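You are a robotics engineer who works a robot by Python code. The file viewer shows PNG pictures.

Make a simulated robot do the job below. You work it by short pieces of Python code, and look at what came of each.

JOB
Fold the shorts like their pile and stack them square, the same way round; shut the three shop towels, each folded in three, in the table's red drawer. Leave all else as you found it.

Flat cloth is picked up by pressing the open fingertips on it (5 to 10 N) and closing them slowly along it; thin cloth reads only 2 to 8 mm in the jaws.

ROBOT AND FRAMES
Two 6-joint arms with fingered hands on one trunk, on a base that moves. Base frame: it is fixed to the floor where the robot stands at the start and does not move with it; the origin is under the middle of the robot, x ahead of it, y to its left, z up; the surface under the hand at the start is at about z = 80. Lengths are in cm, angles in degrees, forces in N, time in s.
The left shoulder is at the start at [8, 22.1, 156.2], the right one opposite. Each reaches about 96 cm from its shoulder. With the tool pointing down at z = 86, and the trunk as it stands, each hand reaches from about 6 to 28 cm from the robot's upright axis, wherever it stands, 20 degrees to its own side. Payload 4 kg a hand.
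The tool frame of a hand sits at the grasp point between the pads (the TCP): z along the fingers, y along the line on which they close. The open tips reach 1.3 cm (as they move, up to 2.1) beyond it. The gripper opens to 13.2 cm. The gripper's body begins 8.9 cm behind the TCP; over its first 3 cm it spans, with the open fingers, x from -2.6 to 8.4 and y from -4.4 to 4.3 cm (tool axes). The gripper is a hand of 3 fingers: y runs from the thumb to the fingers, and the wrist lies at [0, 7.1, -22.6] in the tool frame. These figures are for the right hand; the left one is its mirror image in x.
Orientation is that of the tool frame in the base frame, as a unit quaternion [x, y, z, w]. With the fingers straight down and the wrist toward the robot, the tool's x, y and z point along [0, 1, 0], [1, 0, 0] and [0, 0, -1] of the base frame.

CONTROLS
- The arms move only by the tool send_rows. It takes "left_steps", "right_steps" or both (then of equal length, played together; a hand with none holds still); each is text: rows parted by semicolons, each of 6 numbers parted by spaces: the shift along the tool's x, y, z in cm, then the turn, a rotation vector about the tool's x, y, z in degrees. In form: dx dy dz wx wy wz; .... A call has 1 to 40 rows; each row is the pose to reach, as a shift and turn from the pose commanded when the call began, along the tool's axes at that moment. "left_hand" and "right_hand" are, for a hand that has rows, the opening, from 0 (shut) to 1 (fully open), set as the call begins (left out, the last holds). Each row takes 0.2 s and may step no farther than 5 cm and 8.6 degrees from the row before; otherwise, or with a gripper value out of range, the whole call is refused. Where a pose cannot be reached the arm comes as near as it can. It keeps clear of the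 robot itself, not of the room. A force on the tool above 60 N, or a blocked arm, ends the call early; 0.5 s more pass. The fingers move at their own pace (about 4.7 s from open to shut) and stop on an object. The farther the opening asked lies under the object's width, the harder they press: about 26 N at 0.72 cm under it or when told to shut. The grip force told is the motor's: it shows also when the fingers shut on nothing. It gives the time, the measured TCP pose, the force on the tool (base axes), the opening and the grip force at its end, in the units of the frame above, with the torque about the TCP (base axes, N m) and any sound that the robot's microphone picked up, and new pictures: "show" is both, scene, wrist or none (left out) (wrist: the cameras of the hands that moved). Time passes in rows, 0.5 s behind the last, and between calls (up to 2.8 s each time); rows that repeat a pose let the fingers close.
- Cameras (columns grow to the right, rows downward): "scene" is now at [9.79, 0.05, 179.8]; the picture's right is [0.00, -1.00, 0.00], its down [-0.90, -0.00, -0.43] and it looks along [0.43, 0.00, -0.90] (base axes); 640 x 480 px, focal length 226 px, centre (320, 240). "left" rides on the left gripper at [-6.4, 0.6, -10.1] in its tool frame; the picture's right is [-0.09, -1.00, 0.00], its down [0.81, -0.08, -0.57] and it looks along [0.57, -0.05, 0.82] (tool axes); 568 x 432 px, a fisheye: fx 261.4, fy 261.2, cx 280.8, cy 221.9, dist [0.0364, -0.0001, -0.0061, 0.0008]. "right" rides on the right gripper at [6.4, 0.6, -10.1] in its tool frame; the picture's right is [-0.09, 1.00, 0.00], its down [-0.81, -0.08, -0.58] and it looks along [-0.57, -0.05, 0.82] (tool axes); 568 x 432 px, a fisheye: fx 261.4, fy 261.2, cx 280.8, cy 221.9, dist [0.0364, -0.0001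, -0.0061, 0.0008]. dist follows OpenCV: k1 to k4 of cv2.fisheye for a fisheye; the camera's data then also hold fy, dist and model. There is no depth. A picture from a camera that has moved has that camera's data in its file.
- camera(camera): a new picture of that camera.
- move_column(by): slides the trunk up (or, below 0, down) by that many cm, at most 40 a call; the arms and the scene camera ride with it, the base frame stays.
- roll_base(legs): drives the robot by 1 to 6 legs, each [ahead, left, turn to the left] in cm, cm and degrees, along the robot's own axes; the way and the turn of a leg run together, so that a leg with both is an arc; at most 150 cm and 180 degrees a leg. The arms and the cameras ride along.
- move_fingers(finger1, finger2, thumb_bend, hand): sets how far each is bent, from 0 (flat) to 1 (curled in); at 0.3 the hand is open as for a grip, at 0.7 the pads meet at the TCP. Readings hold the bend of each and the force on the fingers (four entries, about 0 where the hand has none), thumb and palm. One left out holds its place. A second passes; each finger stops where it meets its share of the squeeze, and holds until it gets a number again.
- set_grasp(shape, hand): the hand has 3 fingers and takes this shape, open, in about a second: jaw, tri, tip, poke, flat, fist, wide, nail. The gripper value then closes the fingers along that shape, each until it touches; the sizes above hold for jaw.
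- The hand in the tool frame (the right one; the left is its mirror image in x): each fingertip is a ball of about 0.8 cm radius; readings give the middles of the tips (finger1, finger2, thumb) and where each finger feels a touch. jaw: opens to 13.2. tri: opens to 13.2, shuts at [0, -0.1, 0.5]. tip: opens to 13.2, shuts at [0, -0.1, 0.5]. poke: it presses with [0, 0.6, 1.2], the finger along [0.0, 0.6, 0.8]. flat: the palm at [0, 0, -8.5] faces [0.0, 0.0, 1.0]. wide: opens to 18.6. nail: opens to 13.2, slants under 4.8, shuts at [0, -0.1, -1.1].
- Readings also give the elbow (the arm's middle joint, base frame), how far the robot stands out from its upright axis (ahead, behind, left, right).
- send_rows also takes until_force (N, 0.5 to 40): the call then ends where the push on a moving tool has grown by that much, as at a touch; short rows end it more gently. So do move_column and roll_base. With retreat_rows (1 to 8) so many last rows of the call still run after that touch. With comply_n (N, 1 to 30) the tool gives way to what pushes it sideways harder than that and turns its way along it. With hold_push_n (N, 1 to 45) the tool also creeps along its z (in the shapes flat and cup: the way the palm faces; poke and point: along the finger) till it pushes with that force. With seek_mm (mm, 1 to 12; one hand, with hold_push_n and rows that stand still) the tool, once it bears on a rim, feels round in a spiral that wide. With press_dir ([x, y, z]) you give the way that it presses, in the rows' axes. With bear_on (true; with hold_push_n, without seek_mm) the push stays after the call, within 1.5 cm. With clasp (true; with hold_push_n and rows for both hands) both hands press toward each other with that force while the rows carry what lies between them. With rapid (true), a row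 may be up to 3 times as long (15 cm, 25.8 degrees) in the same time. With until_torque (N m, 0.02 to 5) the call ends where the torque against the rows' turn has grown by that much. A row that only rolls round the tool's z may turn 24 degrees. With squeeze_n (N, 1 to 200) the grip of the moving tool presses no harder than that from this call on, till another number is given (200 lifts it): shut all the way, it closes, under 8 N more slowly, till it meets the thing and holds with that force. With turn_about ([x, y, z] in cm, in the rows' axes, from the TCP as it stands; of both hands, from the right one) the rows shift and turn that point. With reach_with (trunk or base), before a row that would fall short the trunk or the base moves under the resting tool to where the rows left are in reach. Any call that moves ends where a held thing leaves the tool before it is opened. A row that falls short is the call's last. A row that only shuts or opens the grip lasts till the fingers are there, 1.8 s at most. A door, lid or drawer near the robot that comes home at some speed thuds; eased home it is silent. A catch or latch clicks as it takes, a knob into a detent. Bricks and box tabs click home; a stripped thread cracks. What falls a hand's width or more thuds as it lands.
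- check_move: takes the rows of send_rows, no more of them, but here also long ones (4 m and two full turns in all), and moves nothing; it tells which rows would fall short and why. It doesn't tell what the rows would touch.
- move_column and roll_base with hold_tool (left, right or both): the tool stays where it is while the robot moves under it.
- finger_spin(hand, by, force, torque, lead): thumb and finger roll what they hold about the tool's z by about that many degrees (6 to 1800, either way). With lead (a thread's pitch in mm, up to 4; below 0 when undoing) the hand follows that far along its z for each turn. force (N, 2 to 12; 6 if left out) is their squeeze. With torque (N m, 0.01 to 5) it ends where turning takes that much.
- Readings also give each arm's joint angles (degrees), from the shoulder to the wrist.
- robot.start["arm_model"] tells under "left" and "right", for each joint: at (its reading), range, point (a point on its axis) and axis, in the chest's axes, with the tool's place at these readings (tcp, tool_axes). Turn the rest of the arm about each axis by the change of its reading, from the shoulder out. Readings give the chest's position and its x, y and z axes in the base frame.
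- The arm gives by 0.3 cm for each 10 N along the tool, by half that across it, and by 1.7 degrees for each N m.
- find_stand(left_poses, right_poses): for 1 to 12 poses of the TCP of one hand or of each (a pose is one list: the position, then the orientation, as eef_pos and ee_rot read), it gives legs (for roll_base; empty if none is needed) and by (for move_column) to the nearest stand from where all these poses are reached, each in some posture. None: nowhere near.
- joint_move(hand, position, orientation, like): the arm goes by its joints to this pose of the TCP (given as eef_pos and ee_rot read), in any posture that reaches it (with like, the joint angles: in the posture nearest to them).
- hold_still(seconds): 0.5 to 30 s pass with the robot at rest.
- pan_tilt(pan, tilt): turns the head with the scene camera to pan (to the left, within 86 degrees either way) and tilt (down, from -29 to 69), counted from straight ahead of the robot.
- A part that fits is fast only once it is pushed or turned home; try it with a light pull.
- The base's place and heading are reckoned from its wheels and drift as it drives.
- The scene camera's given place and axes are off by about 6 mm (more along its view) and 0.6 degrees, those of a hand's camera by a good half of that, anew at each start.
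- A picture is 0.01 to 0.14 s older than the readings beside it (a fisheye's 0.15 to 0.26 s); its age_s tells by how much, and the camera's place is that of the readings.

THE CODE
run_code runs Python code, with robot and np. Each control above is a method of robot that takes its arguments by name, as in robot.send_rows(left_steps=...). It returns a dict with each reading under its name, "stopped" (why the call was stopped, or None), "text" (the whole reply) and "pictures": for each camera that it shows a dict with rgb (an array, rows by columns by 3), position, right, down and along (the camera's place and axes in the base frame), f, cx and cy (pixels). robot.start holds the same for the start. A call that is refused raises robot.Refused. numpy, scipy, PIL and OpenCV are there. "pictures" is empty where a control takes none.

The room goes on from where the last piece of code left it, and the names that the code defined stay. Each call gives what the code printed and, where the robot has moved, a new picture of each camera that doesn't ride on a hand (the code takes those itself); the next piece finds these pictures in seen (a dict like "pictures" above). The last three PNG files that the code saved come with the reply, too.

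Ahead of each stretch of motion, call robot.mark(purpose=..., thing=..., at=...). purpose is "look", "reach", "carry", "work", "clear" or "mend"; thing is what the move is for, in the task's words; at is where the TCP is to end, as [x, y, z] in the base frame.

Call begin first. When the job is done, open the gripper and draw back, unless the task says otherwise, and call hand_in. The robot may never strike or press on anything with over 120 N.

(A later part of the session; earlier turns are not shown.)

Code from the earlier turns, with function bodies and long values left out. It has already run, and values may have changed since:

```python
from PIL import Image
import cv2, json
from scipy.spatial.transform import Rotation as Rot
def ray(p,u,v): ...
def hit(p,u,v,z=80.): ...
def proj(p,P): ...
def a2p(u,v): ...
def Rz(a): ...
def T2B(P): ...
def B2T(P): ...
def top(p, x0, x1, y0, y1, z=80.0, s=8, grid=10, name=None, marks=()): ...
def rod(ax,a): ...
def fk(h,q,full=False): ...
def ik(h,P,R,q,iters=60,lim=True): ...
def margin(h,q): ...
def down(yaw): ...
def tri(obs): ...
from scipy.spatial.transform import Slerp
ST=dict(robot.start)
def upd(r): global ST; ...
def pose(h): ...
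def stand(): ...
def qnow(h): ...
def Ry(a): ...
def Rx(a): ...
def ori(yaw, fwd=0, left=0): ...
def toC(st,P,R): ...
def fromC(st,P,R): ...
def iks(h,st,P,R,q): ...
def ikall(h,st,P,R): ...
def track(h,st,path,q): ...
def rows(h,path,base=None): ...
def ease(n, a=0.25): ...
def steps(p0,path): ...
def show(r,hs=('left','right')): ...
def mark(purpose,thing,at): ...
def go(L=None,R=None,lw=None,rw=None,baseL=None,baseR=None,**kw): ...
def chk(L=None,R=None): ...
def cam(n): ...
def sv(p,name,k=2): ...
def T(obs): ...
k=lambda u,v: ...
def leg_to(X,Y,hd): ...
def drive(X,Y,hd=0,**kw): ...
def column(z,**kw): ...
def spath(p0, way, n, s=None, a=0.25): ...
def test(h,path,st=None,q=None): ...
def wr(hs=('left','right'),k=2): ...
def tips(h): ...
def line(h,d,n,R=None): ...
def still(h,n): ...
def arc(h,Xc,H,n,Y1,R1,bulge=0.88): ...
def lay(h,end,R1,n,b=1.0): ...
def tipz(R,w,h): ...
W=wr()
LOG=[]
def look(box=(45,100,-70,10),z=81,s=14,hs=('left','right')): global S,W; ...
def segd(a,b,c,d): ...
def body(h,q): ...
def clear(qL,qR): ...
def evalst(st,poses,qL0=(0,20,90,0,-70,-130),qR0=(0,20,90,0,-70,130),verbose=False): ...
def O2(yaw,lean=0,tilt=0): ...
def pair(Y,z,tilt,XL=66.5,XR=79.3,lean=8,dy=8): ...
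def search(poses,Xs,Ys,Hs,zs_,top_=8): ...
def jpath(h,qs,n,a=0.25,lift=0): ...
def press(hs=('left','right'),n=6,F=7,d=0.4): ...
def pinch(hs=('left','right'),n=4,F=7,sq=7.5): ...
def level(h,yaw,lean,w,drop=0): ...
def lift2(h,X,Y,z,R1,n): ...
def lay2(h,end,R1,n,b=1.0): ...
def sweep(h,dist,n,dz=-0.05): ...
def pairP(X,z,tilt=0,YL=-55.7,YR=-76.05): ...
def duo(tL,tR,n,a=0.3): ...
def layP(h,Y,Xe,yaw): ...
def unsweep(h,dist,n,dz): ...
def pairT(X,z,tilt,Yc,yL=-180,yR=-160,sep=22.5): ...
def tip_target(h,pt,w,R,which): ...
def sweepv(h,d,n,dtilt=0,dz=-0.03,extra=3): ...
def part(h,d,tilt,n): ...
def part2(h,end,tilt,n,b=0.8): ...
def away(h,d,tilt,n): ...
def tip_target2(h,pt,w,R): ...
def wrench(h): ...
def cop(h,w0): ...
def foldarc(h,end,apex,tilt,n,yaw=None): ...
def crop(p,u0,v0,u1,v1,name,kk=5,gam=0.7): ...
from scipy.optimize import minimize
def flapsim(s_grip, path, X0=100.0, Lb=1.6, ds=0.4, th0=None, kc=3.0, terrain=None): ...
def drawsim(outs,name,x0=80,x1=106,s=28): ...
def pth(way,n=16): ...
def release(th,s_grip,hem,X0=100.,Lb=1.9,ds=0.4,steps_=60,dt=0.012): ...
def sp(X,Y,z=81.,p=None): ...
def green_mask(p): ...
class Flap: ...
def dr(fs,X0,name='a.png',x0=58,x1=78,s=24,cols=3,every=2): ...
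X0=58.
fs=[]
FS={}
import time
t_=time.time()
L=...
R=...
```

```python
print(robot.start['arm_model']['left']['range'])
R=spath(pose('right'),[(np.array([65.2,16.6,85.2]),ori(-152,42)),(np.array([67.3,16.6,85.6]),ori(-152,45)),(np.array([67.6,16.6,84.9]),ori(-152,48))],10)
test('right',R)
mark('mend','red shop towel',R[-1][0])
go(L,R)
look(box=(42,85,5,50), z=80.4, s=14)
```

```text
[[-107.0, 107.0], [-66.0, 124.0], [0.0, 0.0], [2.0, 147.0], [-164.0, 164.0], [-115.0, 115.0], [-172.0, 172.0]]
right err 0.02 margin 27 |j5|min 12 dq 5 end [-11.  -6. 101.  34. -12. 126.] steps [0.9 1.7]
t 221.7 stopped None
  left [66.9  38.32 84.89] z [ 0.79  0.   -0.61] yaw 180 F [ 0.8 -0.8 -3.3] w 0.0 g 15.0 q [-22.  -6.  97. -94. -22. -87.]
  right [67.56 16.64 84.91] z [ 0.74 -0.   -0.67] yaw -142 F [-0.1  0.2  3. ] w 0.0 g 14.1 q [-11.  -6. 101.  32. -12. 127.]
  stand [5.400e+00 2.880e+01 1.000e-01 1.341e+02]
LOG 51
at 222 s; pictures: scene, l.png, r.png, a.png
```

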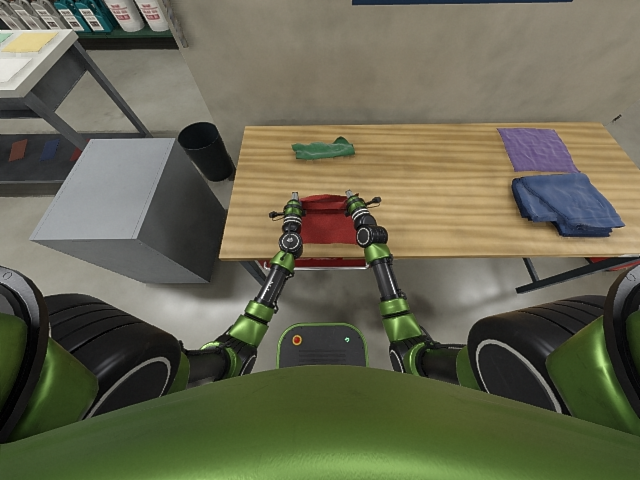

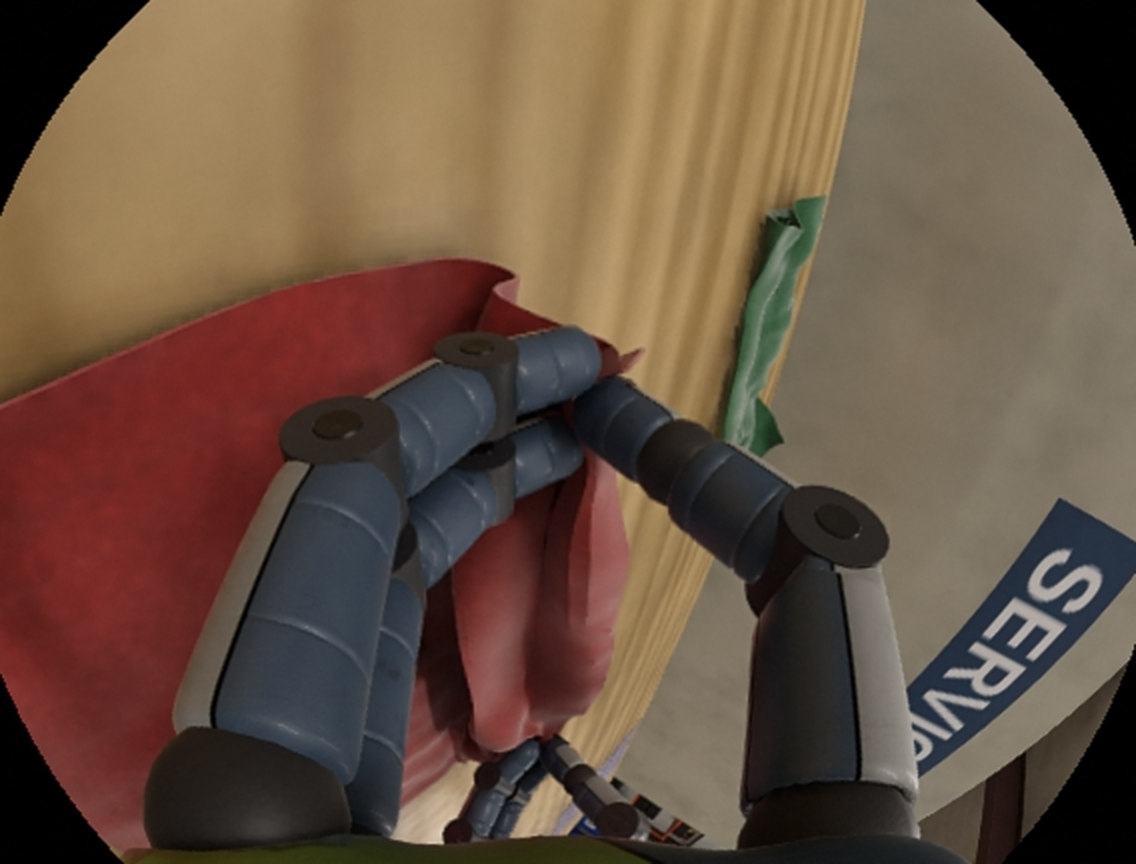

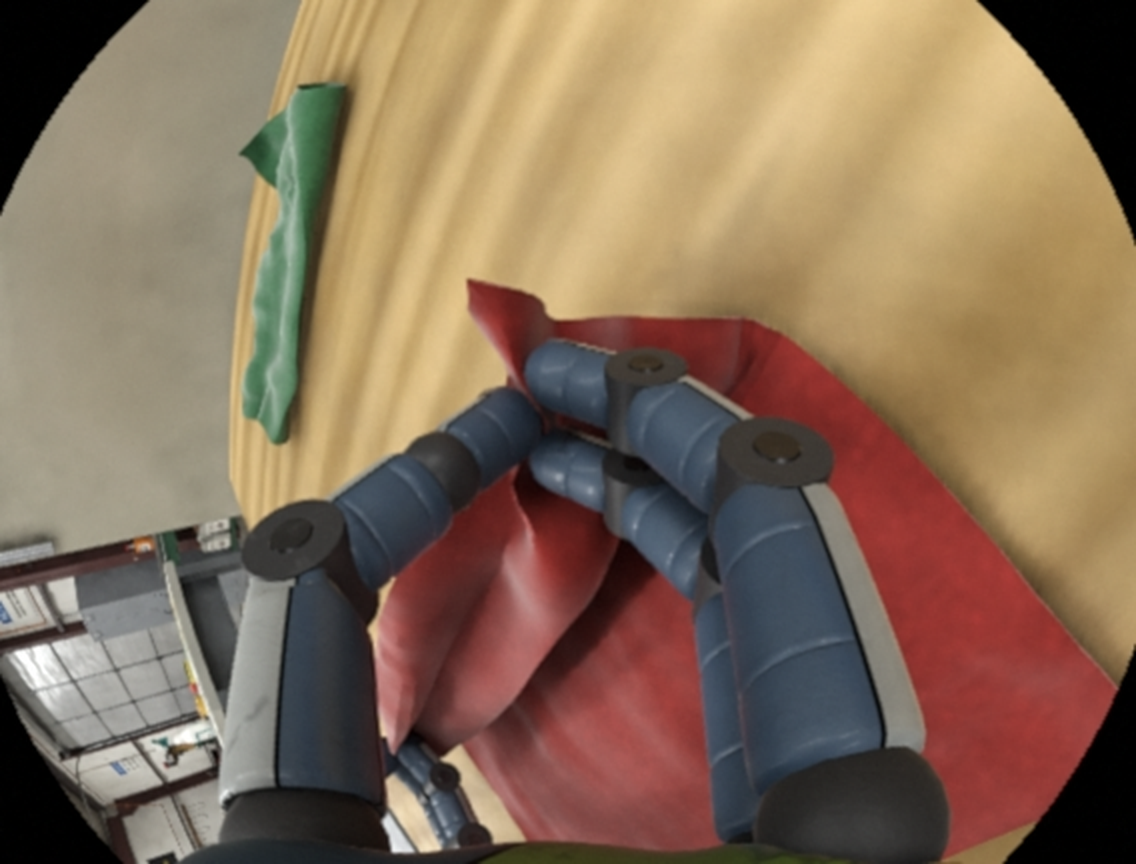

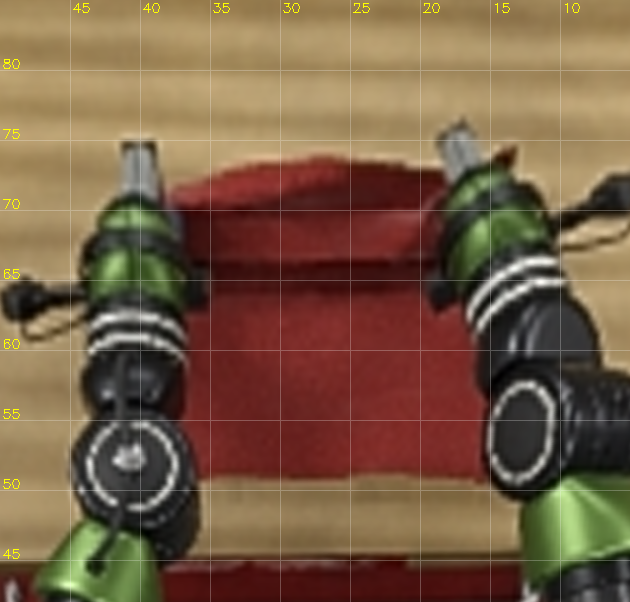

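```python
crop(W['left'],380,230,700,800,'l.png',4,gam=0.6)
crop(W['right'],350,250,830,800,'r.png',4,gam=0.6)
for n,uv in dict(td=(460,259),fold=(517,277),belly=(494,289),bellymid=(462,620),corner=(644,349),hemmid=(628,570)).items(): print(n,[B2T(hit(W['left'],*k(*uv),z)).round(1) for z in (80.4,81.2,82,83,84,85)])
for n,uv in dict(fold=(755,320),f2=(778,333),e1=(640,317),b2=(553,320),corner=(468,280),bellymid=(570,625)).items(): print(n,[B2T(hit(W['right'],*k(*uv),z)).round(1) for z in (80.4,81.2,82,83,84,85)])
L50,R50=LOG[50][1]['left'],LOG[50][1]['right']
print('R corner',T([sp(74.3,13.4,80.4),(W['right'],*k(468,280))]))
print('belly',[T([sp(66.3,y,80.4),(W['right'],*k(545,655))]) for y in (20,22,24,26)])
print('hem',[T([sp(73.5,y,80.4),(W['left'],*k(628,570))]) for y in (26,28,30,32,34)])
```

```text
td [array([67.8, 41. , 80.4]), array([67.1, 41.3, 81.2]), array([66.4, 41.6, 82. ]), array([65.5, 42. , 83. ]), array([64.5, 42.3, 84. ]), array([63.6, 42.7, 85. ])]
fold [array([70.2, 40. , 80.4]), array([69.3, 40.4, 81.2]), array([68.3, 40.8, 82. ]), array([67.2, 41.2, 83. ]), array([66.1, 41.7, 84. ]), array([64.9, 42.2, 85. ])]
belly [array([69.2, 39.8, 80.4]), array([68.3, 40.2, 81.2]), array([67.5, 40.6, 82. ]), array([66.5, 41.1, 83. ]), array([65.4, 41.6, 84. ]), array([64.4, 42.1, 85. ])]
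bellymid [array([67.4, 25.8, 80.4]), array([66.7, 27.3, 81.2]), array([66. , 28.8, 82. ]), array([65.2, 30.6, 83. ]), array([64.3, 32.5, 84. ]), array([63.4, 34.3, 85. ])]
corner [array([79.7, 34.7, 80.4]), array([78.1, 35.4, 81.2]), array([76.4, 36.2, 82. ]), array([74.3, 37.2, 83. ]), array([72.3, 38.2, 84. ]), array([70.2, 39.2, 85. ])]
hemmid [array([84.6, 14.5, 80.4]), array([82.6, 16.9, 81.2]), array([80.5, 19.3, 82. ]), array([78. , 22.2, 83. ]), array([75.4, 25.2, 84. ]), array([72.9, 28.1, 85. ])]
fold [array([66.6, 13.2, 80.4]), array([66.3, 13. , 81.2]), array([66. , 12.9, 82. ]), array([65.6, 12.7, 83. ]), array([65.2, 12.5, 84. ]), array([64.9, 12.3, 85. ])]
f2 [array([65.8, 13.1, 80.4]), array([65.6, 12.9, 81.2]), array([65.3, 12.8, 82. ]), array([65. , 12.6, 83. ]), array([64.7, 12.4, 84. ]), array([64.4, 12.3, 85. ])]
e1 [array([69.7, 15.1, 80.4]), array([69.3, 14.8, 81.2]), array([68.8, 14.5, 82. ]), array([68.1, 14.2, 83. ]), array([67.5, 13.9, 84. ]), array([66.9, 13.5, 85. ])]
b2 [array([72.8, 17. , 80.4]), array([72.1, 16.6, 81.2]), array([71.5, 16.3, 82. ]), array([70.6, 15.8, 83. ]), array([69.8, 15.3, 84. ]), array([68.9, 14.8, 85. ])]
corner [array([78. , 18.1, 80.4]), array([77. , 17.6, 81.2]), array([76. , 17.2, 82. ]), array([74.7, 16.6, 83. ]), array([73.5, 16.1, 84. ]), array([72.2, 15.5, 85. ])]
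bellymid [array([66. , 26.3, 80.4]), array([65.8, 25.4, 81.2]), array([65.5, 24.4, 82. ]), array([65.2, 23.2, 83. ]), array([64.8, 22. , 84. ]), array([64.5, 20.8, 85. ])]
R corner (array([69.7, 14.5, 86.8]), np.float64(4.3))
belly [(array([63.6, 20.7, 85.8]), np.float64(14.6)), (array([64.1, 22.5, 84.7]), np.float64(9.5)), (array([64.7, 24.2, 83.5]), np.float64(5.6)), (array([65.3, 26.1, 82.3]), np.float64(2.6))]
hem [(array([72.4, 26.8, 84. ]), np.float64(14.9)), (array([71.4, 28.5, 84.7]), np.float64(11.7)), (array([70.4, 30.2, 85.4]), np.float64(7.9)), (array([69.4, 31.9, 86.2]), np.float64(3.3)), (array([68.4, 33.5, 86.9]), np.float64(2.4))]
at 222 s; pictures: l.png, r.png
```

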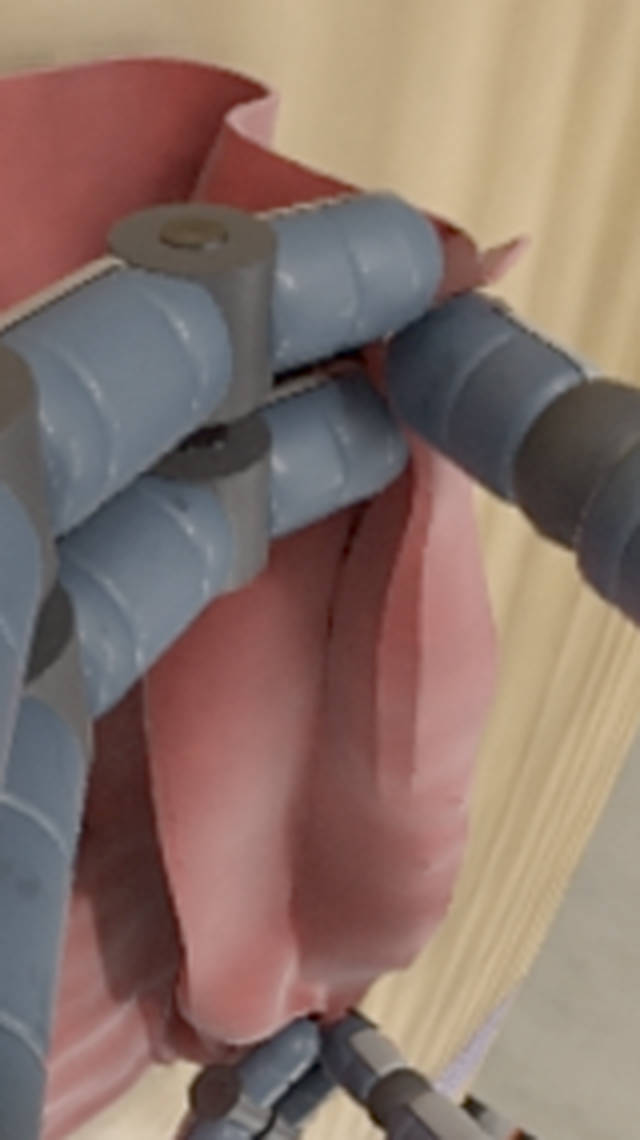

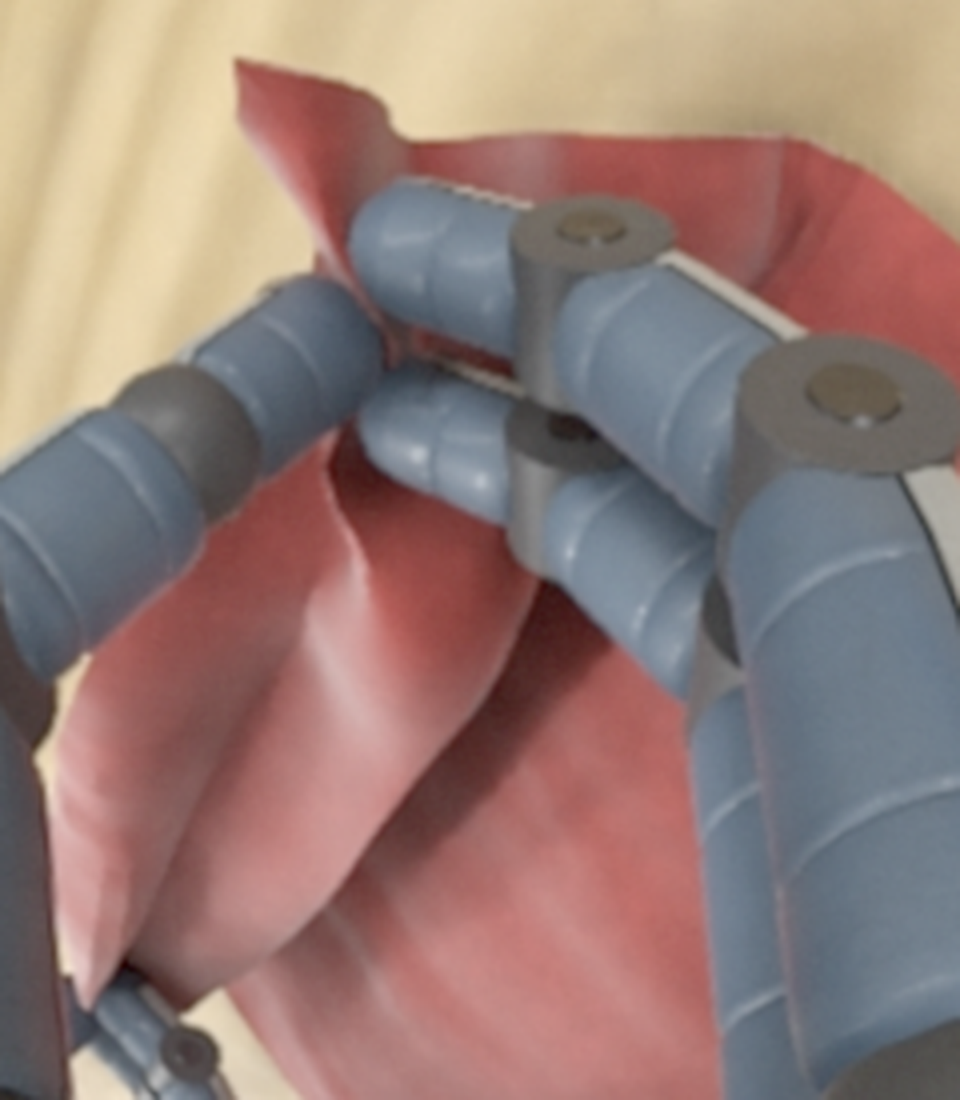

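```python
L=spath(pose('left'),[(np.array([64.4,38.1,83.9]),ori(-180,50))],6)
R=spath(pose('right'),[(np.array([65.2,16.9,83.9]),ori(-152,46))],6)
test('left',L); test('right',R)
mark('work','red shop towel',R[-1][0])
go(L,R)
def thumbpath(h,pts,w,n,s,yaw):
    way=[]
    for (x,y,z,tl,ww) in pts:
        Rr=ori(yaw,tl); way.append((np.array([x,y,z])-tipz(Rr,ww,h)[2],Rr))
    return spath(pose(h),way,n,s=s,a=0.15)
print(tips('left'),tips('right'))
L=thumbpath('left',[(64.6,38.1,83.7,26,2.0),(62.3,38.1,82.8,4,2.4),(59.8,38.1,82.5,-5,2.4)],2.4,16,[0,0.35,0.7,1],-180)
R=thumbpath('right',[(65.4,17.4,83.7,24,2.0),(63.0,17.2,82.8,4,2.4),(60.3,17.0,82.5,-5,2.4)],2.4,16,[0,0.35,0.7,1],-152)
test('left',L); test('right',R); chk(L,R)
for h,p in (('left',L),('right',R)):
    print([ (P+tipz(Rr,min(2.4,0.56*i),h))[:,2].round(1).tolist() for i,(P,Rr) in enumerate(p)][::2])
```

```text
left err 0.00 margin 48 |j5|min 22 dq 1 end [-24.  -9.  99. -89. -23. -91.] steps [0.6 0.5]
right err 0.01 margin 38 |j5|min 12 dq 1 end [-12.  -9. 103.  26. -12. 134.] steps [0.6 0.4]
t 223.5 stopped None
  left [64.4  38.15 83.9 ] z [ 0.77  0.   -0.64] yaw 180 F [ 0.9 -0.5 -2.7] w 0.0 g 14.0 q [-24.  -9. 100. -89. -24. -92.]
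  right [65.27 16.82 83.93] z [ 0.73 -0.   -0.69] yaw -142 F [-0.1 -0.3  2.6] w 0.0 g 13.8 q [-12. -10. 103.  26. -12. 133.]
  stand [5.400e+00 2.880e+01 1.000e-01 1.341e+02]
[[64.63 39.32 83.58]
 [64.75 36.92 83.48]
 [65.22 38.16 84.59]] [[65.86 15.6  83.83]
 [65.17 17.77 83.23]
 [66.29 17.41 84.41]]
left err 0.02 margin 9 |j5|min 23 dq 16 end [ -18.    7.  104.  -10.  -78. -163.] steps [0.6 5. ]
right err 0.02 margin 10 |j5|min 13 dq 7 end [ -8.   7. 104.  13. -78. 162.] steps [0.6 4.7]
every row is in reach
[[82.9, 82.9, 84.2], [82.3, 82.3, 84.2], [81.9, 81.9, 84.0], [82.0, 82.0, 83.6], [82.2, 82.2, 83.1], [82.5, 82.5, 82.8], [82.6, 82.6, 82.6], [82.8, 82.8, 82.5]]
[[83.5, 82.6, 84.1], [82.9, 82.2, 84.1], [82.5, 82.0, 84.0], [82.5, 82.1, 83.5], [82.4, 82.2, 83.1], [82.5, 82.5, 82.8], [82.6, 82.6, 82.6], [82.7, 82.8, 82.5]]
at 223 s; pictures: scene
```

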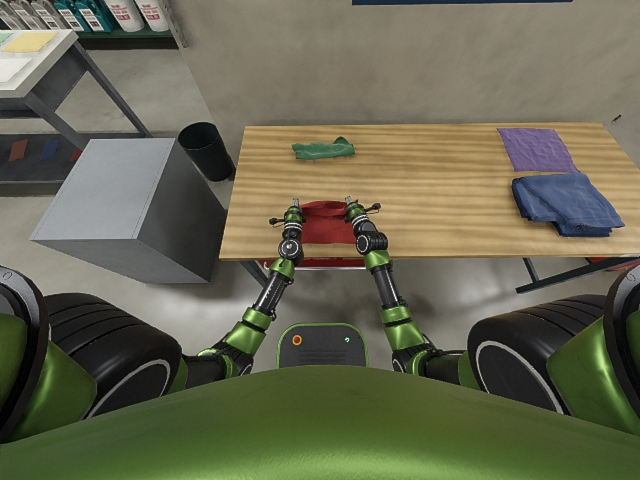

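```python
L=thumbpath('left',[(64.6,38.1,84.0,25,2.0),(62.3,38.1,82.8,4,2.4),(59.8,38.1,82.5,-5,2.4)],2.4,16,[0,0.35,0.7,1],-180)
R=thumbpath('right',[(65.4,17.4,84.0,23,2.0),(63.0,17.2,82.8,4,2.4),(60.3,17.0,82.5,-5,2.4)],2.4,16,[0,0.35,0.7,1],-152)
mark('work','red shop towel',R[-1][0])
go(L,R,2.4,2.4)
look(box=(42,85,5,50), z=80.4, s=14)
```

```text
t 227.1 stopped None
  left [57.84 38.07 83.1 ] z [-0.09 -0.   -1.  ] yaw 180 F [0.  0.4 0.5] w 2.5 g 0.1 q [ -18.    7.  105.  -10.  -78. -163.]
  right [58.56 16.08 83.11] z [-0.09 -0.   -1.  ] yaw -152 F [ 0.9 -0.1 -1. ] w 2.54 g 0.1 q [ -8.   7. 105.  13. -79. 162.]
  stand [5.500e+00 2.880e+01 1.000e-01 1.341e+02]
LOG 52
at 227 s; pictures: scene, l.png, r.png, a.png
```

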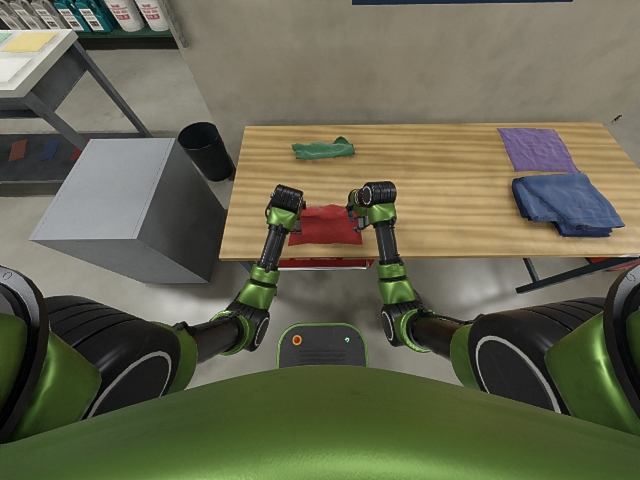

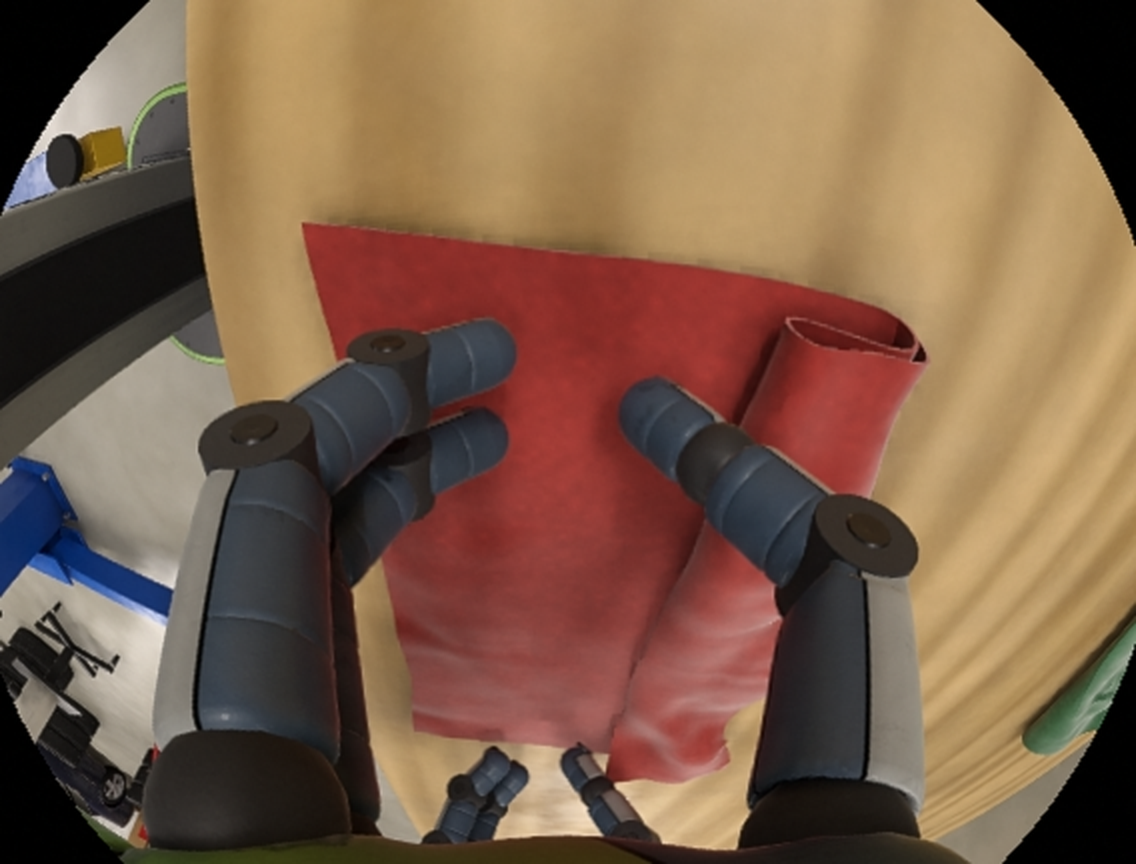

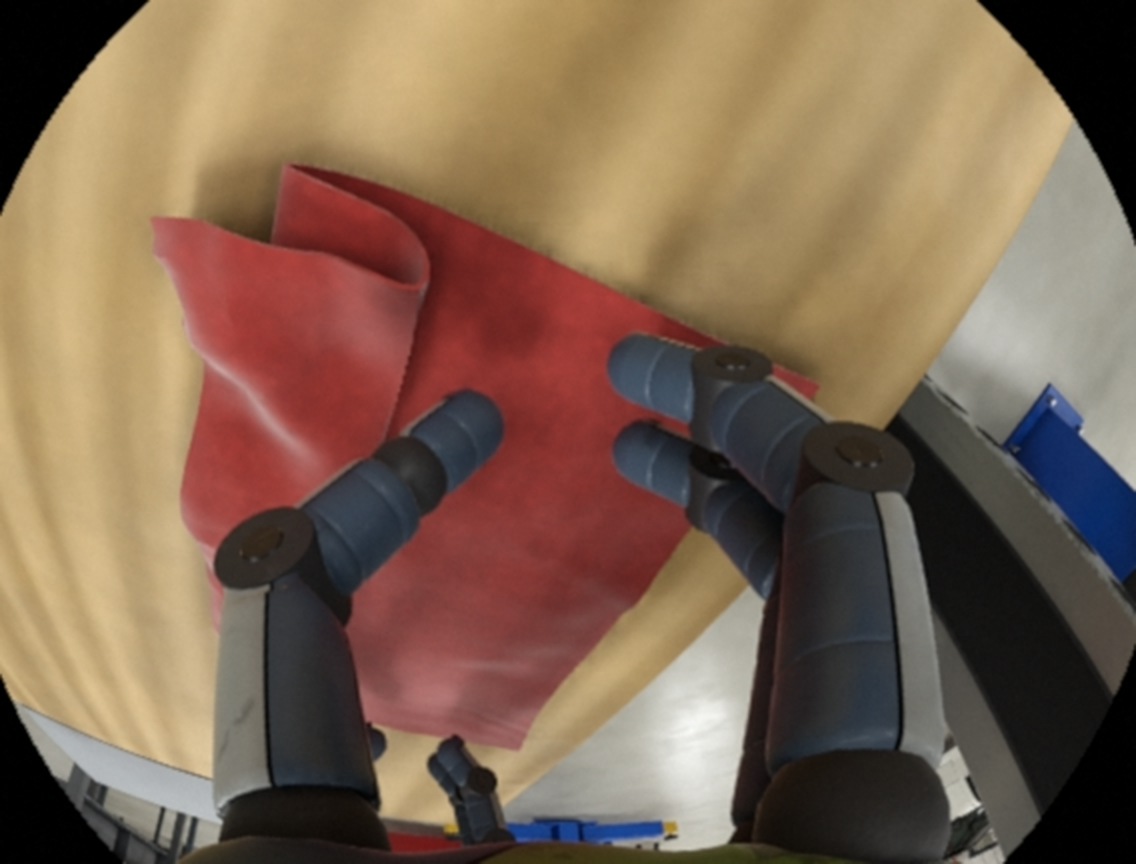

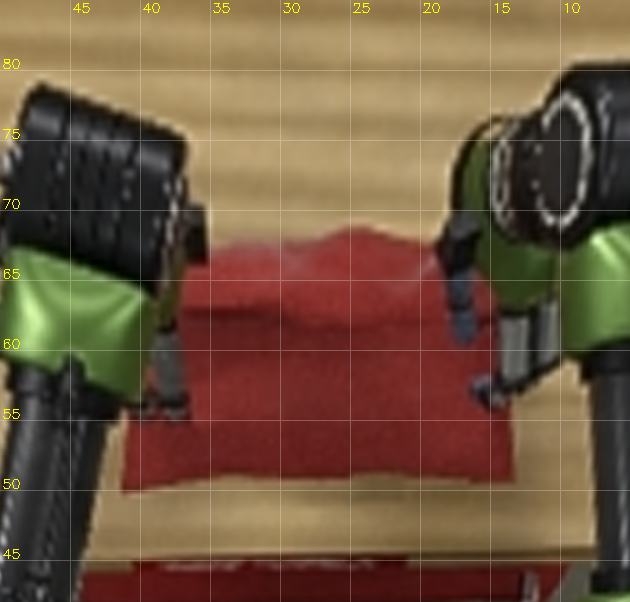

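```python
crop(W['left'],700,270,960,480,'l.png',8,gam=0.6)
crop(W['right'],120,130,470,560,'r.png',6,gam=0.6)
for n,uv in dict(near=(302,223),fold=(914,340),belly=(786,322),corner=(928,362),hem=(890,445),hem2=(872,490)).items(): print(n,[B2T(hit(W['left'],*k(*uv),z)).round(1) for z in (80.35,81.2,82,83)])
for n,uv in dict(fold=(287,166),belly=(429,275),corner=(150,218),h1=(185,330),h2=(203,375),h3=(181,500),near=(819,386)).items(): print(n,[B2T(hit(W['right'],*k(*uv),z)).round(1) for z in (80.35,81.2,82,83)])
print('R corner',T([(W['left'],*k(729,765)),(W['right'],*k(150,218))]),'belly R',T([(W['left'],*k(609,779)),(W['right'],*k(425,288))]))
```

```text
near [array([50.1, 41.7, 80.4]), array([50.6, 41.9, 81.2]), array([51.1, 42.1, 82. ]), array([51.8, 42.3, 83. ])]
fold [array([67.3, 40.6, 80.4]), array([66.7, 40.9, 81.2]), array([66.2, 41.2, 82. ]), array([65.4, 41.5, 83. ])]
belly [array([63.3, 40.4, 80.4]), array([63. , 40.6, 81.2]), array([62.6, 40.9, 82. ]), array([62.2, 41.2, 83. ])]
corner [array([68.1, 40.1, 80.4]), array([67.5, 40.4, 81.2]), array([66.8, 40.7, 82. ]), array([66.1, 41. , 83. ])]
hem [array([68.1, 37.1, 80.4]), array([67.4, 37.6, 81.2]), array([66.8, 38.1, 82. ]), array([66. , 38.6, 83. ])]
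hem2 [array([68.3, 35.3, 80.4]), array([67.6, 35.9, 81.2]), array([67. , 36.5, 82. ]), array([66.2, 37.2, 83. ])]
fold [array([66.6, 13.1, 80.4]), array([66.3, 12.9, 81.2]), array([66. , 12.7, 82. ]), array([65.6, 12.5, 83. ])]
belly [array([62.4, 14.8, 80.4]), array([62.4, 14.5, 81.2]), array([62.4, 14.2, 82. ]), array([62.3, 13.8, 83. ])]
corner [array([70.4, 15.3, 80.4]), array([69.8, 14.9, 81.2]), array([69.3, 14.6, 82. ]), array([68.6, 14.2, 83. ])]
h1 [array([69. , 18.3, 80.4]), array([68.5, 17.8, 81.2]), array([68.1, 17.3, 82. ]), array([67.5, 16.6, 83. ])]
h2 [array([68.3, 19.7, 80.4]), array([67.9, 19. , 81.2]), array([67.5, 18.4, 82. ]), array([67. , 17.7, 83. ])]
h3 [array([69.4, 25.5, 80.4]), array([68.9, 24.4, 81.2]), array([68.5, 23.5, 82. ]), array([67.9, 22.3, 83. ])]
near [array([50.4, 13.7, 80.4]), array([51.2, 13.5, 81.2]), array([51.9, 13.2, 82. ]), array([52.8, 13. , 83. ])]
R corner (array([69.7, 14.9, 81.5]), np.float64(1.5)) belly R (array([62.5, 14.3, 82.5]), np.float64(3.6))
at 227 s; pictures: l.png, r.png
```

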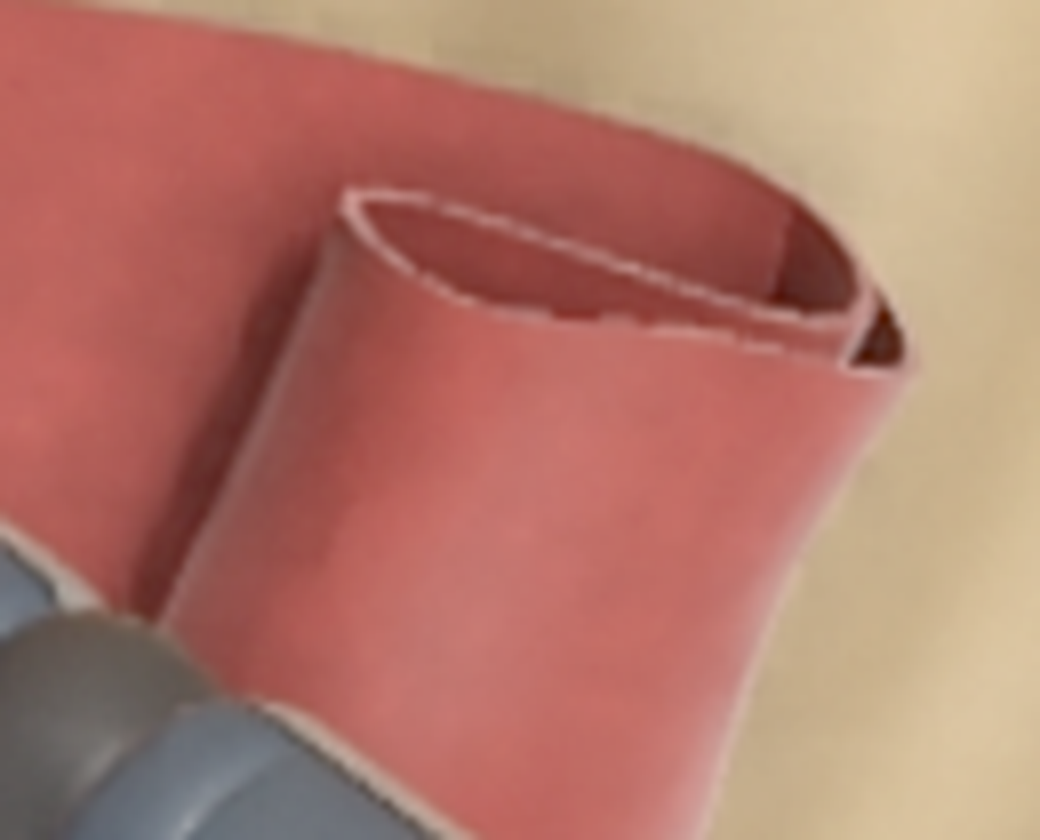

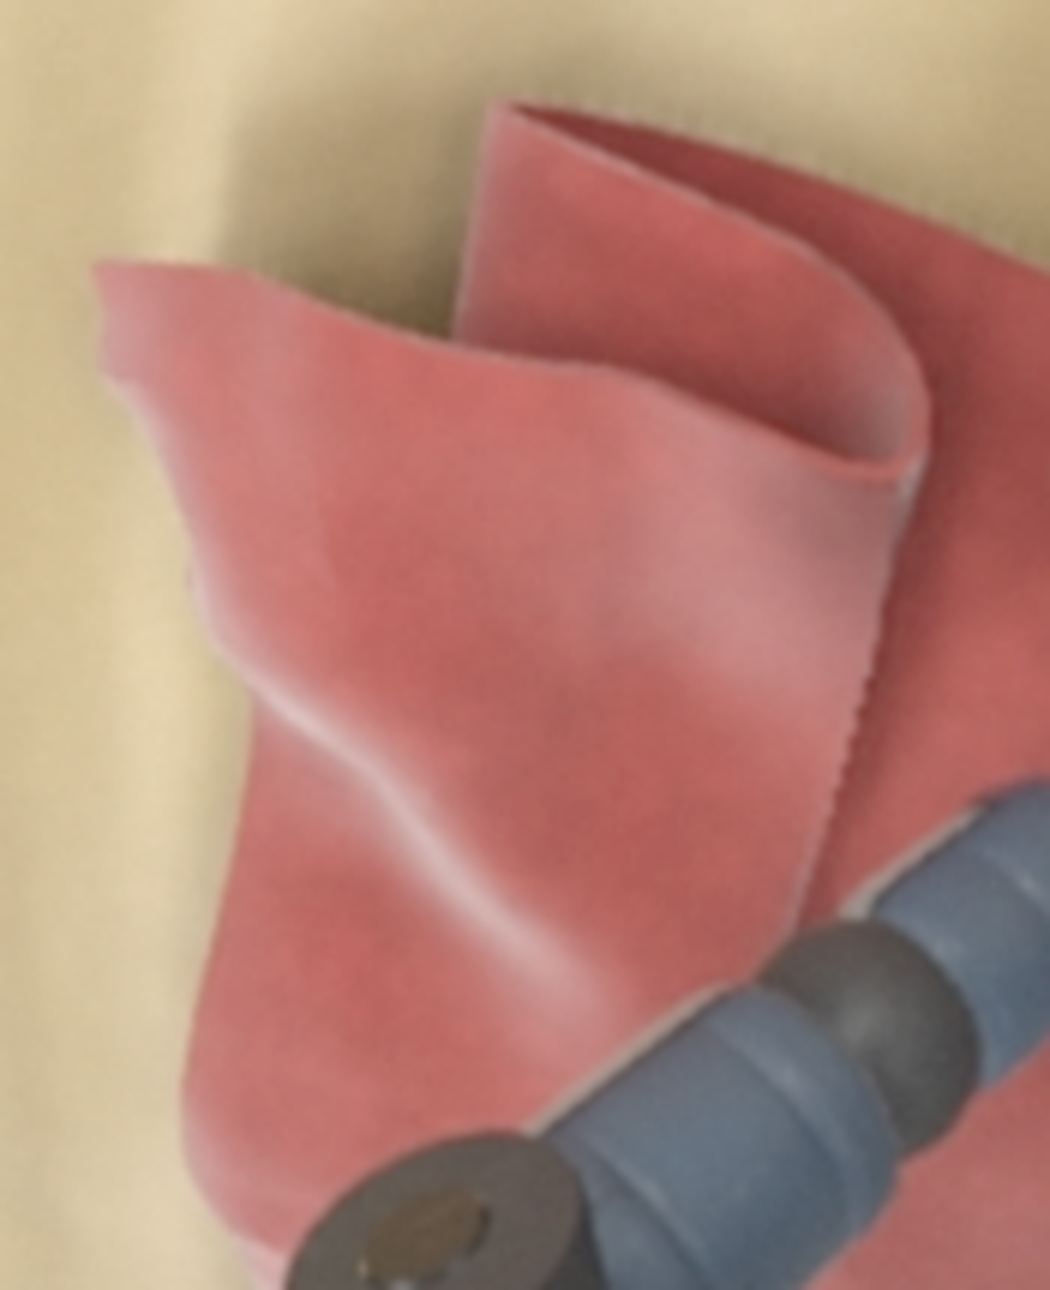

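```python
def tool_ray(h,u,v):
    p=W[h]; d=ray(p,*k(u,v)); P,Rr=pose(h); o=Rr.T@(B2T(p['position'])-P); dd=Rr.T@B2T(d); return o,dd
def onx(h,u,v,x):
    o,d=tool_ray(h,u,v); return (o+d*(x-o[0])/d[0]).round(2)
# right camera, w=2.5 (current picture)
for n,uv,x in (('tip',(641,366),1.2),('j1',(731,361),2.3),('j2',(858,452),2.45),('thumbtip',(470,421),0),('tj1',(410,468),0.6),('tj2',(262,545),1.25)): print('w2.5',n,onx('right',*uv,x))
for n,uv,x in (('tip',(558,372),1.2),('j1',(645,365),2.3),('j2',(776,448),2.45),('thumbtip',(505,420),0),('tj1',(445,465),0.6),('tj2',(293,537),1.25)): print('w0',n,onx('right',*uv,x))
o,d=tool_ray('right',858,452); a=onx('right',803,452,2.45); b=onx('right',913,460,2.45); print('j2 dia',np.linalg.norm(a-b)); a=onx('right',692,360,2.3); b=onx('right',771,364,2.3); print('j1 dia',np.linalg.norm(a-b))
```

```text
w2.5 tip [1.2  1.84 0.08]
w2.5 j1 [ 2.3   3.18 -2.09]
w2.5 j2 [ 2.45  4.1  -5.12]
w2.5 thumbtip [ 0.  -2.2  0.3]
w2.5 tj1 [ 0.6  -2.92 -2.22]
w2.5 tj2 [ 1.25 -4.71 -4.92]
w0 tip [1.2  0.03 0.1 ]
w0 j1 [ 2.3   1.65 -2.04]
w0 j2 [ 2.45  3.   -4.88]
w0 thumbtip [ 0.   -1.34  0.22]
w0 tj1 [ 0.6 -2.2 -2.2]
w0 tj2 [ 1.25 -4.18 -4.74]
j2 dia 1.547384890710776
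j1 dia 1.3971399357258383
at 227 s; pictures: none, as the robot has not moved
```

```python
Yc=27.4
for cz in (134,128,124,120,116):
    st=np.array([5.5,28.8,0.1,cz])
    for yL,yR in ((-180,-160),(-180,-168),(-180,-152)):
        poses=[pairT(58,83.1,-5,Yc,-180,-152,20),pairT(60,83.3,45,Yc,yL,yR,20),pairT(63.5,82.7,45,Yc,yL,yR,20),pairT(60,89,20,Yc,yL,yR,20),pairT(52,83,45,Yc,yL,yR,20),pairT(47,85,45,Yc,yL,yR,20)]
        print(cz,yL,yR,np.round(evalst(st,poses,qnow('left'),qnow('right')),1))
st=np.array([5.5,28.8,0.1,120]); poses=[pairT(58,83.1,-5,Yc,-180,-152,20),pairT(60,83.3,45,Yc,-180,-156,20),pairT(63.5,82.7,45,Yc,-180,-156,20),pairT(60,89,20,Yc,-180,-156,20),pairT(52,83,45,Yc,-180,-156,20),pairT(47,85,45,Yc,-180,-156,20)]
evalst(st,poses,qnow('left'),qnow('right'),verbose=True)
print({k_:v for k_,v in ST.items() if 'elbow' in k_ or 'chest' in k_ or 'stands' in k_ or 'extent' in k_}); print(list(ST.keys()))
```

```text
134 -180 -160 [-1 -1]
134 -180 -168 [-1 -1]
134 -180 -152 [-1 -1]
128 -180 -160 [-1 -1]
128 -180 -168 [-1 -1]
128 -180 -152 [-1 -1]
124 -180 -160 [-1 -1]
124 -180 -168 [-1 -1]
124 -180 -152 [-1 -1]
120 -180 -160 [-1 -1]
120 -180 -168 [-1 -1]
120 -180 -152 [-1 -1]
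116 -180 -160 [-1 -1]
116 -180 -168 [-1 -1]
116 -180 -152 [-1 -1]
[ -19.   17.  117.  -11. -100. -166.] [ -10.   16.  118.   12. -100.  169.] m 3 c 9.6
[ -28.  -11.  127.  -44.  -41. -141.] [-17. -13. 130.  -2. -34. 165.] m 7 c 9.6
[ -25.   -6.  122.  -42.  -39. -143.] [-15.  -8. 124.   1. -33. 162.] m 10 c 9.6
[ -23.   10.  130.  -20.  -83. -166.] [-13.   9. 132.   4. -83. 168.] m 4 c 9.1
fail 0.0006315086465129581 2.1174752899374836 [ -37.  -22.  135.  -57.  -46. -130.] [-23. -26. 139. -15. -31. 172.]
{'left_elbow': [36.5, 38.1, 97.3], 'right_elbow': [22.8, 0.1, 97.3], 'stands out': [60.0, 29.0, 31.0, 30.0], 'chest position': [15.14, 25.11, 134.07], 'chest axes': [[0.9387, -0.3446, -0.0023], [0.3446, 0.9387, 0.0001], [0.0021, -0.0009, 1.0]]}
['stopped', 'text', 't', 'left_eef_pos', 'left_ee_rot', 'left_ft_force', 'left_moment', 'left_gripper_width', 'left_grasp_force', 'left_shape', 'left_bend', 'left_finger forces', 'left_fingertips', 'left_joint angles', 'left_elbow', 'right_eef_pos', 'right_ee_rot', 'right_ft_force', 'right_moment', 'right_gripper_width', 'right_grasp_force', 'right_shape', 'right_bend', 'right_finger forces', 'right_fingertips', 'right_joint angles', 'right_elbow', 'trunk travel left (down, up)', 'robot x, y, heading', 'stands out', 'chest position', 'chest axes', 'head pan, tilt', 'pictures', 'arm_model', "left joints allow a turn about the tool's z of", "right joints allow a turn about the tool's z of", 'left_mean force', 'right_mean force', 'left_touch', 'right_touch', 'cut short']
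at 227 s; pictures: none, as the robot has not moved
```

```python
def chain(st,poses,n=5):
    out=[]
    for a,b in zip(poses[:-1],poses[1:]):
        for t in np.linspace(0,1,n,endpoint=False):
            out.append(tuple((a[i][0]*(1-t)+b[i][0]*t,Slerp([0,1],Rot.from_matrix([a[i][1],b[i][1]]))(t).as_matrix()) for i in (0,1)))
    return out+[poses[-1]]
res=[]
for bx in (0,-5,-10):
  for by in (28.8,32):
    for cz in (134,126,120):
        st=np.array([bx,by,0,cz])
        for yL,yR in ((-180,-160),(-180,-170),(-180,-152)):
            poses=[pairT(bx+52.5,83.1,-5,Yc,-180,-152,21),pairT(60,83.3,45,Yc,yL,yR,19),pairT(63.5,82.7,45,Yc,yL,yR,19),pairT(60,89,28,Yc,yL,yR,19),pairT(52,83,45,Yc,yL,yR,19),pairT(47,85,45,Yc,yL,yR,19)]
            m,c=evalst(st,chain(st,poses,3),qnow('left'),qnow('right'))
            if m>0: print(bx,by,cz,yL,yR,'m %.0f c %.1f'%(m,c))
```

```text
0 28.8 126 -180 -152 m 0 c 8.7
0 28.8 120 -180 -152 m 3 c 8.6
0 32 134 -180 -152 m 2 c 9.0
0 32 126 -180 -152 m 9 c 8.8
0 32 120 -180 -152 m 5 c 8.6
-5 28.8 134 -180 -152 m 3 c 8.8
-5 28.8 126 -180 -152 m 6 c 8.6
-5 28.8 120 -180 -152 m 3 c 8.6
-5 32 134 -180 -160 m 1 c 7.9
-5 32 134 -180 -152 m 6 c 9.0
-5 32 126 -180 -160 m 5 c 7.7
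-5 32 126 -180 -152 m 9 c 8.7
-5 32 120 -180 -160 m 5 c 7.6
-5 32 120 -180 -152 m 7 c 8.6
-10 28.8 134 -180 -152 m 3 c 8.8
-10 28.8 126 -180 -152 m 6 c 8.6
-10 28.8 120 -180 -152 m 3 c 8.6
-10 32 134 -180 -160 m 0 c 7.9
-10 32 134 -180 -152 m 6 c 8.9
-10 32 126 -180 -160 m 9 c 7.7
-10 32 126 -180 -152 m 9 c 8.7
-10 32 120 -180 -160 m 7 c 7.6
-10 32 120 -180 -152 m 7 c 8.6
at 227 s; pictures: none, as the robot has not moved
```

```python
def TX(yaw,phi):  # phi>0: finger side lower, tips point toward the thumb's side
    return Rz(np.radians(yaw+180))@ori(-180,phi)
def pairX(X,z,phi,Yc,yL,yR,sep): return ((np.array([X,Yc+sep/2,z]),TX(yL,phi)),(np.array([X,Yc-sep/2,z]),TX(yR,phi)))
print(TX(-160,45).round(2))
for bx,by in ((5.5,28.8),(-3,28.8)):
  for cz in (134,126,120):
    st=np.array([bx,by,0,cz])
    for yL,yR in ((-180,-165),(-180,-158),(-190,-158),(-185,-170)):
        poses=[(( np.array([bx+52.3,38.1,83.1]),ori(-180,-5)),(np.array([bx+53,16.1,83.1]),ori(-152,-5))),pairX(60,83.3,45,Yc,yL,yR,19),pairX(63.5,82.7,45,Yc,yL,yR,19),pairX(60,89,30,Yc,yL,yR,19),pairX(52,83,45,Yc,yL,yR,19),pairX(47,85,45,Yc,yL,yR,19)]
        m,c=evalst(st,chain(st,poses,4),qnow('left'),qnow('right'))
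        print(bx,by,cz,yL,yR,'m %.0f c %.1f'%(m,c))
st=stand(); poses=[(pose('left'),pose('right')),pairX(60,83.3,45,Yc,-185,-162,19),pairX(63.5,82.7,45,Yc,-185,-162,19),pairX(60,89,30,Yc,-185,-162,19),pairX(52,83,45,Yc,-185,-162,19),pairX(47,85,45,Yc,-185,-162,19)]
evalst(st,chain(st,poses,2),qnow('left'),qnow('right'),verbose=True)
```

```text
[[ 0.34 -0.66  0.66]
 [-0.94 -0.24  0.24]
 [ 0.   -0.71 -0.71]]
5.5 28.8 134 -180 -165 m -1 c -1.0
5.5 28.8 134 -180 -158 m 1 c 11.6
5.5 28.8 134 -190 -158 m 1 c 11.6
5.5 28.8 134 -185 -170 m -1 c -1.0
5.5 28.8 126 -180 -165 m -1 c -1.0
5.5 28.8 126 -180 -158 m 5 c 11.6
5.5 28.8 126 -190 -158 m 2 c 11.6
5.5 28.8 126 -185 -170 m -1 c -1.0
5.5 28.8 120 -180 -165 m -1 c -1.0
5.5 28.8 120 -180 -158 m 1 c 11.6
5.5 28.8 120 -190 -158 m -1 c -1.0
5.5 28.8 120 -185 -170 m -1 c -1.0
-3 28.8 134 -180 -165 m -1 c -1.0
-3 28.8 134 -180 -158 m 8 c 11.6
-3 28.8 134 -190 -158 m 0 c 11.6
-3 28.8 134 -185 -170 m -1 c -1.0
-3 28.8 126 -180 -165 m -1 c -1.0
-3 28.8 126 -180 -158 m 7 c 11.6
-3 28.8 126 -190 -158 m -1 c -1.0
-3 28.8 126 -185 -170 m -1 c -1.0
-3 28.8 120 -180 -165 m -1 c -1.0
-3 28.8 120 -180 -158 m 4 c 11.6
-3 28.8 120 -190 -158 m -1 c -1.0
-3 28.8 120 -185 -170 m -1 c -1.0
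[ -18.    7.  104.  -10.  -78. -163.] [ -8.   7. 104.  13. -78. 162.] m 9 c 11.6
[ -22.   -6.  112.  -21.  -49. -155.] [ -8.  -7. 113.  18. -48. 160.] m 12 c 13.6
[ -25.  -14.  106.  -71.  -21. -109.] [-10. -17. 108.  50. -10. 130.] m 2 c 13.0
[ -24.  -12.  104.  -70.  -20. -110.] [ -9. -14. 106.  52. -11. 127.] m 3 c 13.0
[ -23.   -9.  101.  -69.  -19. -110.] [ -9. -11. 103.  55. -11. 125.] m 3 c 13.0
[ -23.  -10.  111.  -37.  -30. -143.] [-10. -12. 113.  19. -25. 161.] m 11 c 13.0
[ -23.   -8.  118.  -24.  -44. -156.] [-11. -10. 120.  10. -41. 170.] m 2 c 12.3
[ -28.  -18.  118.  -45.  -32. -134.] [-12. -20. 120.  15. -23. 165.] m 7 c 13.0
[-34. -25. 114. -82. -29. -96.] [-14. -29. 116.  58.  -5. 122.] m -3 c 13.0
[-38. -28. 117. -82. -33. -96.] [-16. -33. 120.  43.  -3. 137.] m -5 c 13.0
fail 0.001115062630173725 1.068242721172615 [-43. -32. 121. -83. -38. -95.] [-18. -37. 123.   5.  -2. 172.]
at 227 s; pictures: none, as the robot has not moved
```

```python
mark('reach','red shop towel',[63.8,18,83.5])
drive(-3.0,28.8,0)
look(box=(42,85,5,50), z=80.4, s=14)
```

```text
leg [-8.49, 0.01, -0.14]
t 228.9 stopped None
  left [49.85 37.93 83.04] z [-0.09 -0.   -1.  ] yaw 180 F [-0.3 -0.   0.8] w 2.5 g 0.1 q [ -18.    7.  104.  -10.  -78. -163.]
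  right [50.47 15.91 83.02] z [-0.09 -0.   -1.  ] yaw -152 F [ 0.  -0.1 -0.5] w 2.54 g 0.2 q [ -8.   7. 105.  13. -79. 162.]
  stand [ -2.5  28.8  -0.  134.1]
LOG 53
at 229 s; pictures: scene, l.png, r.png, a.png
```

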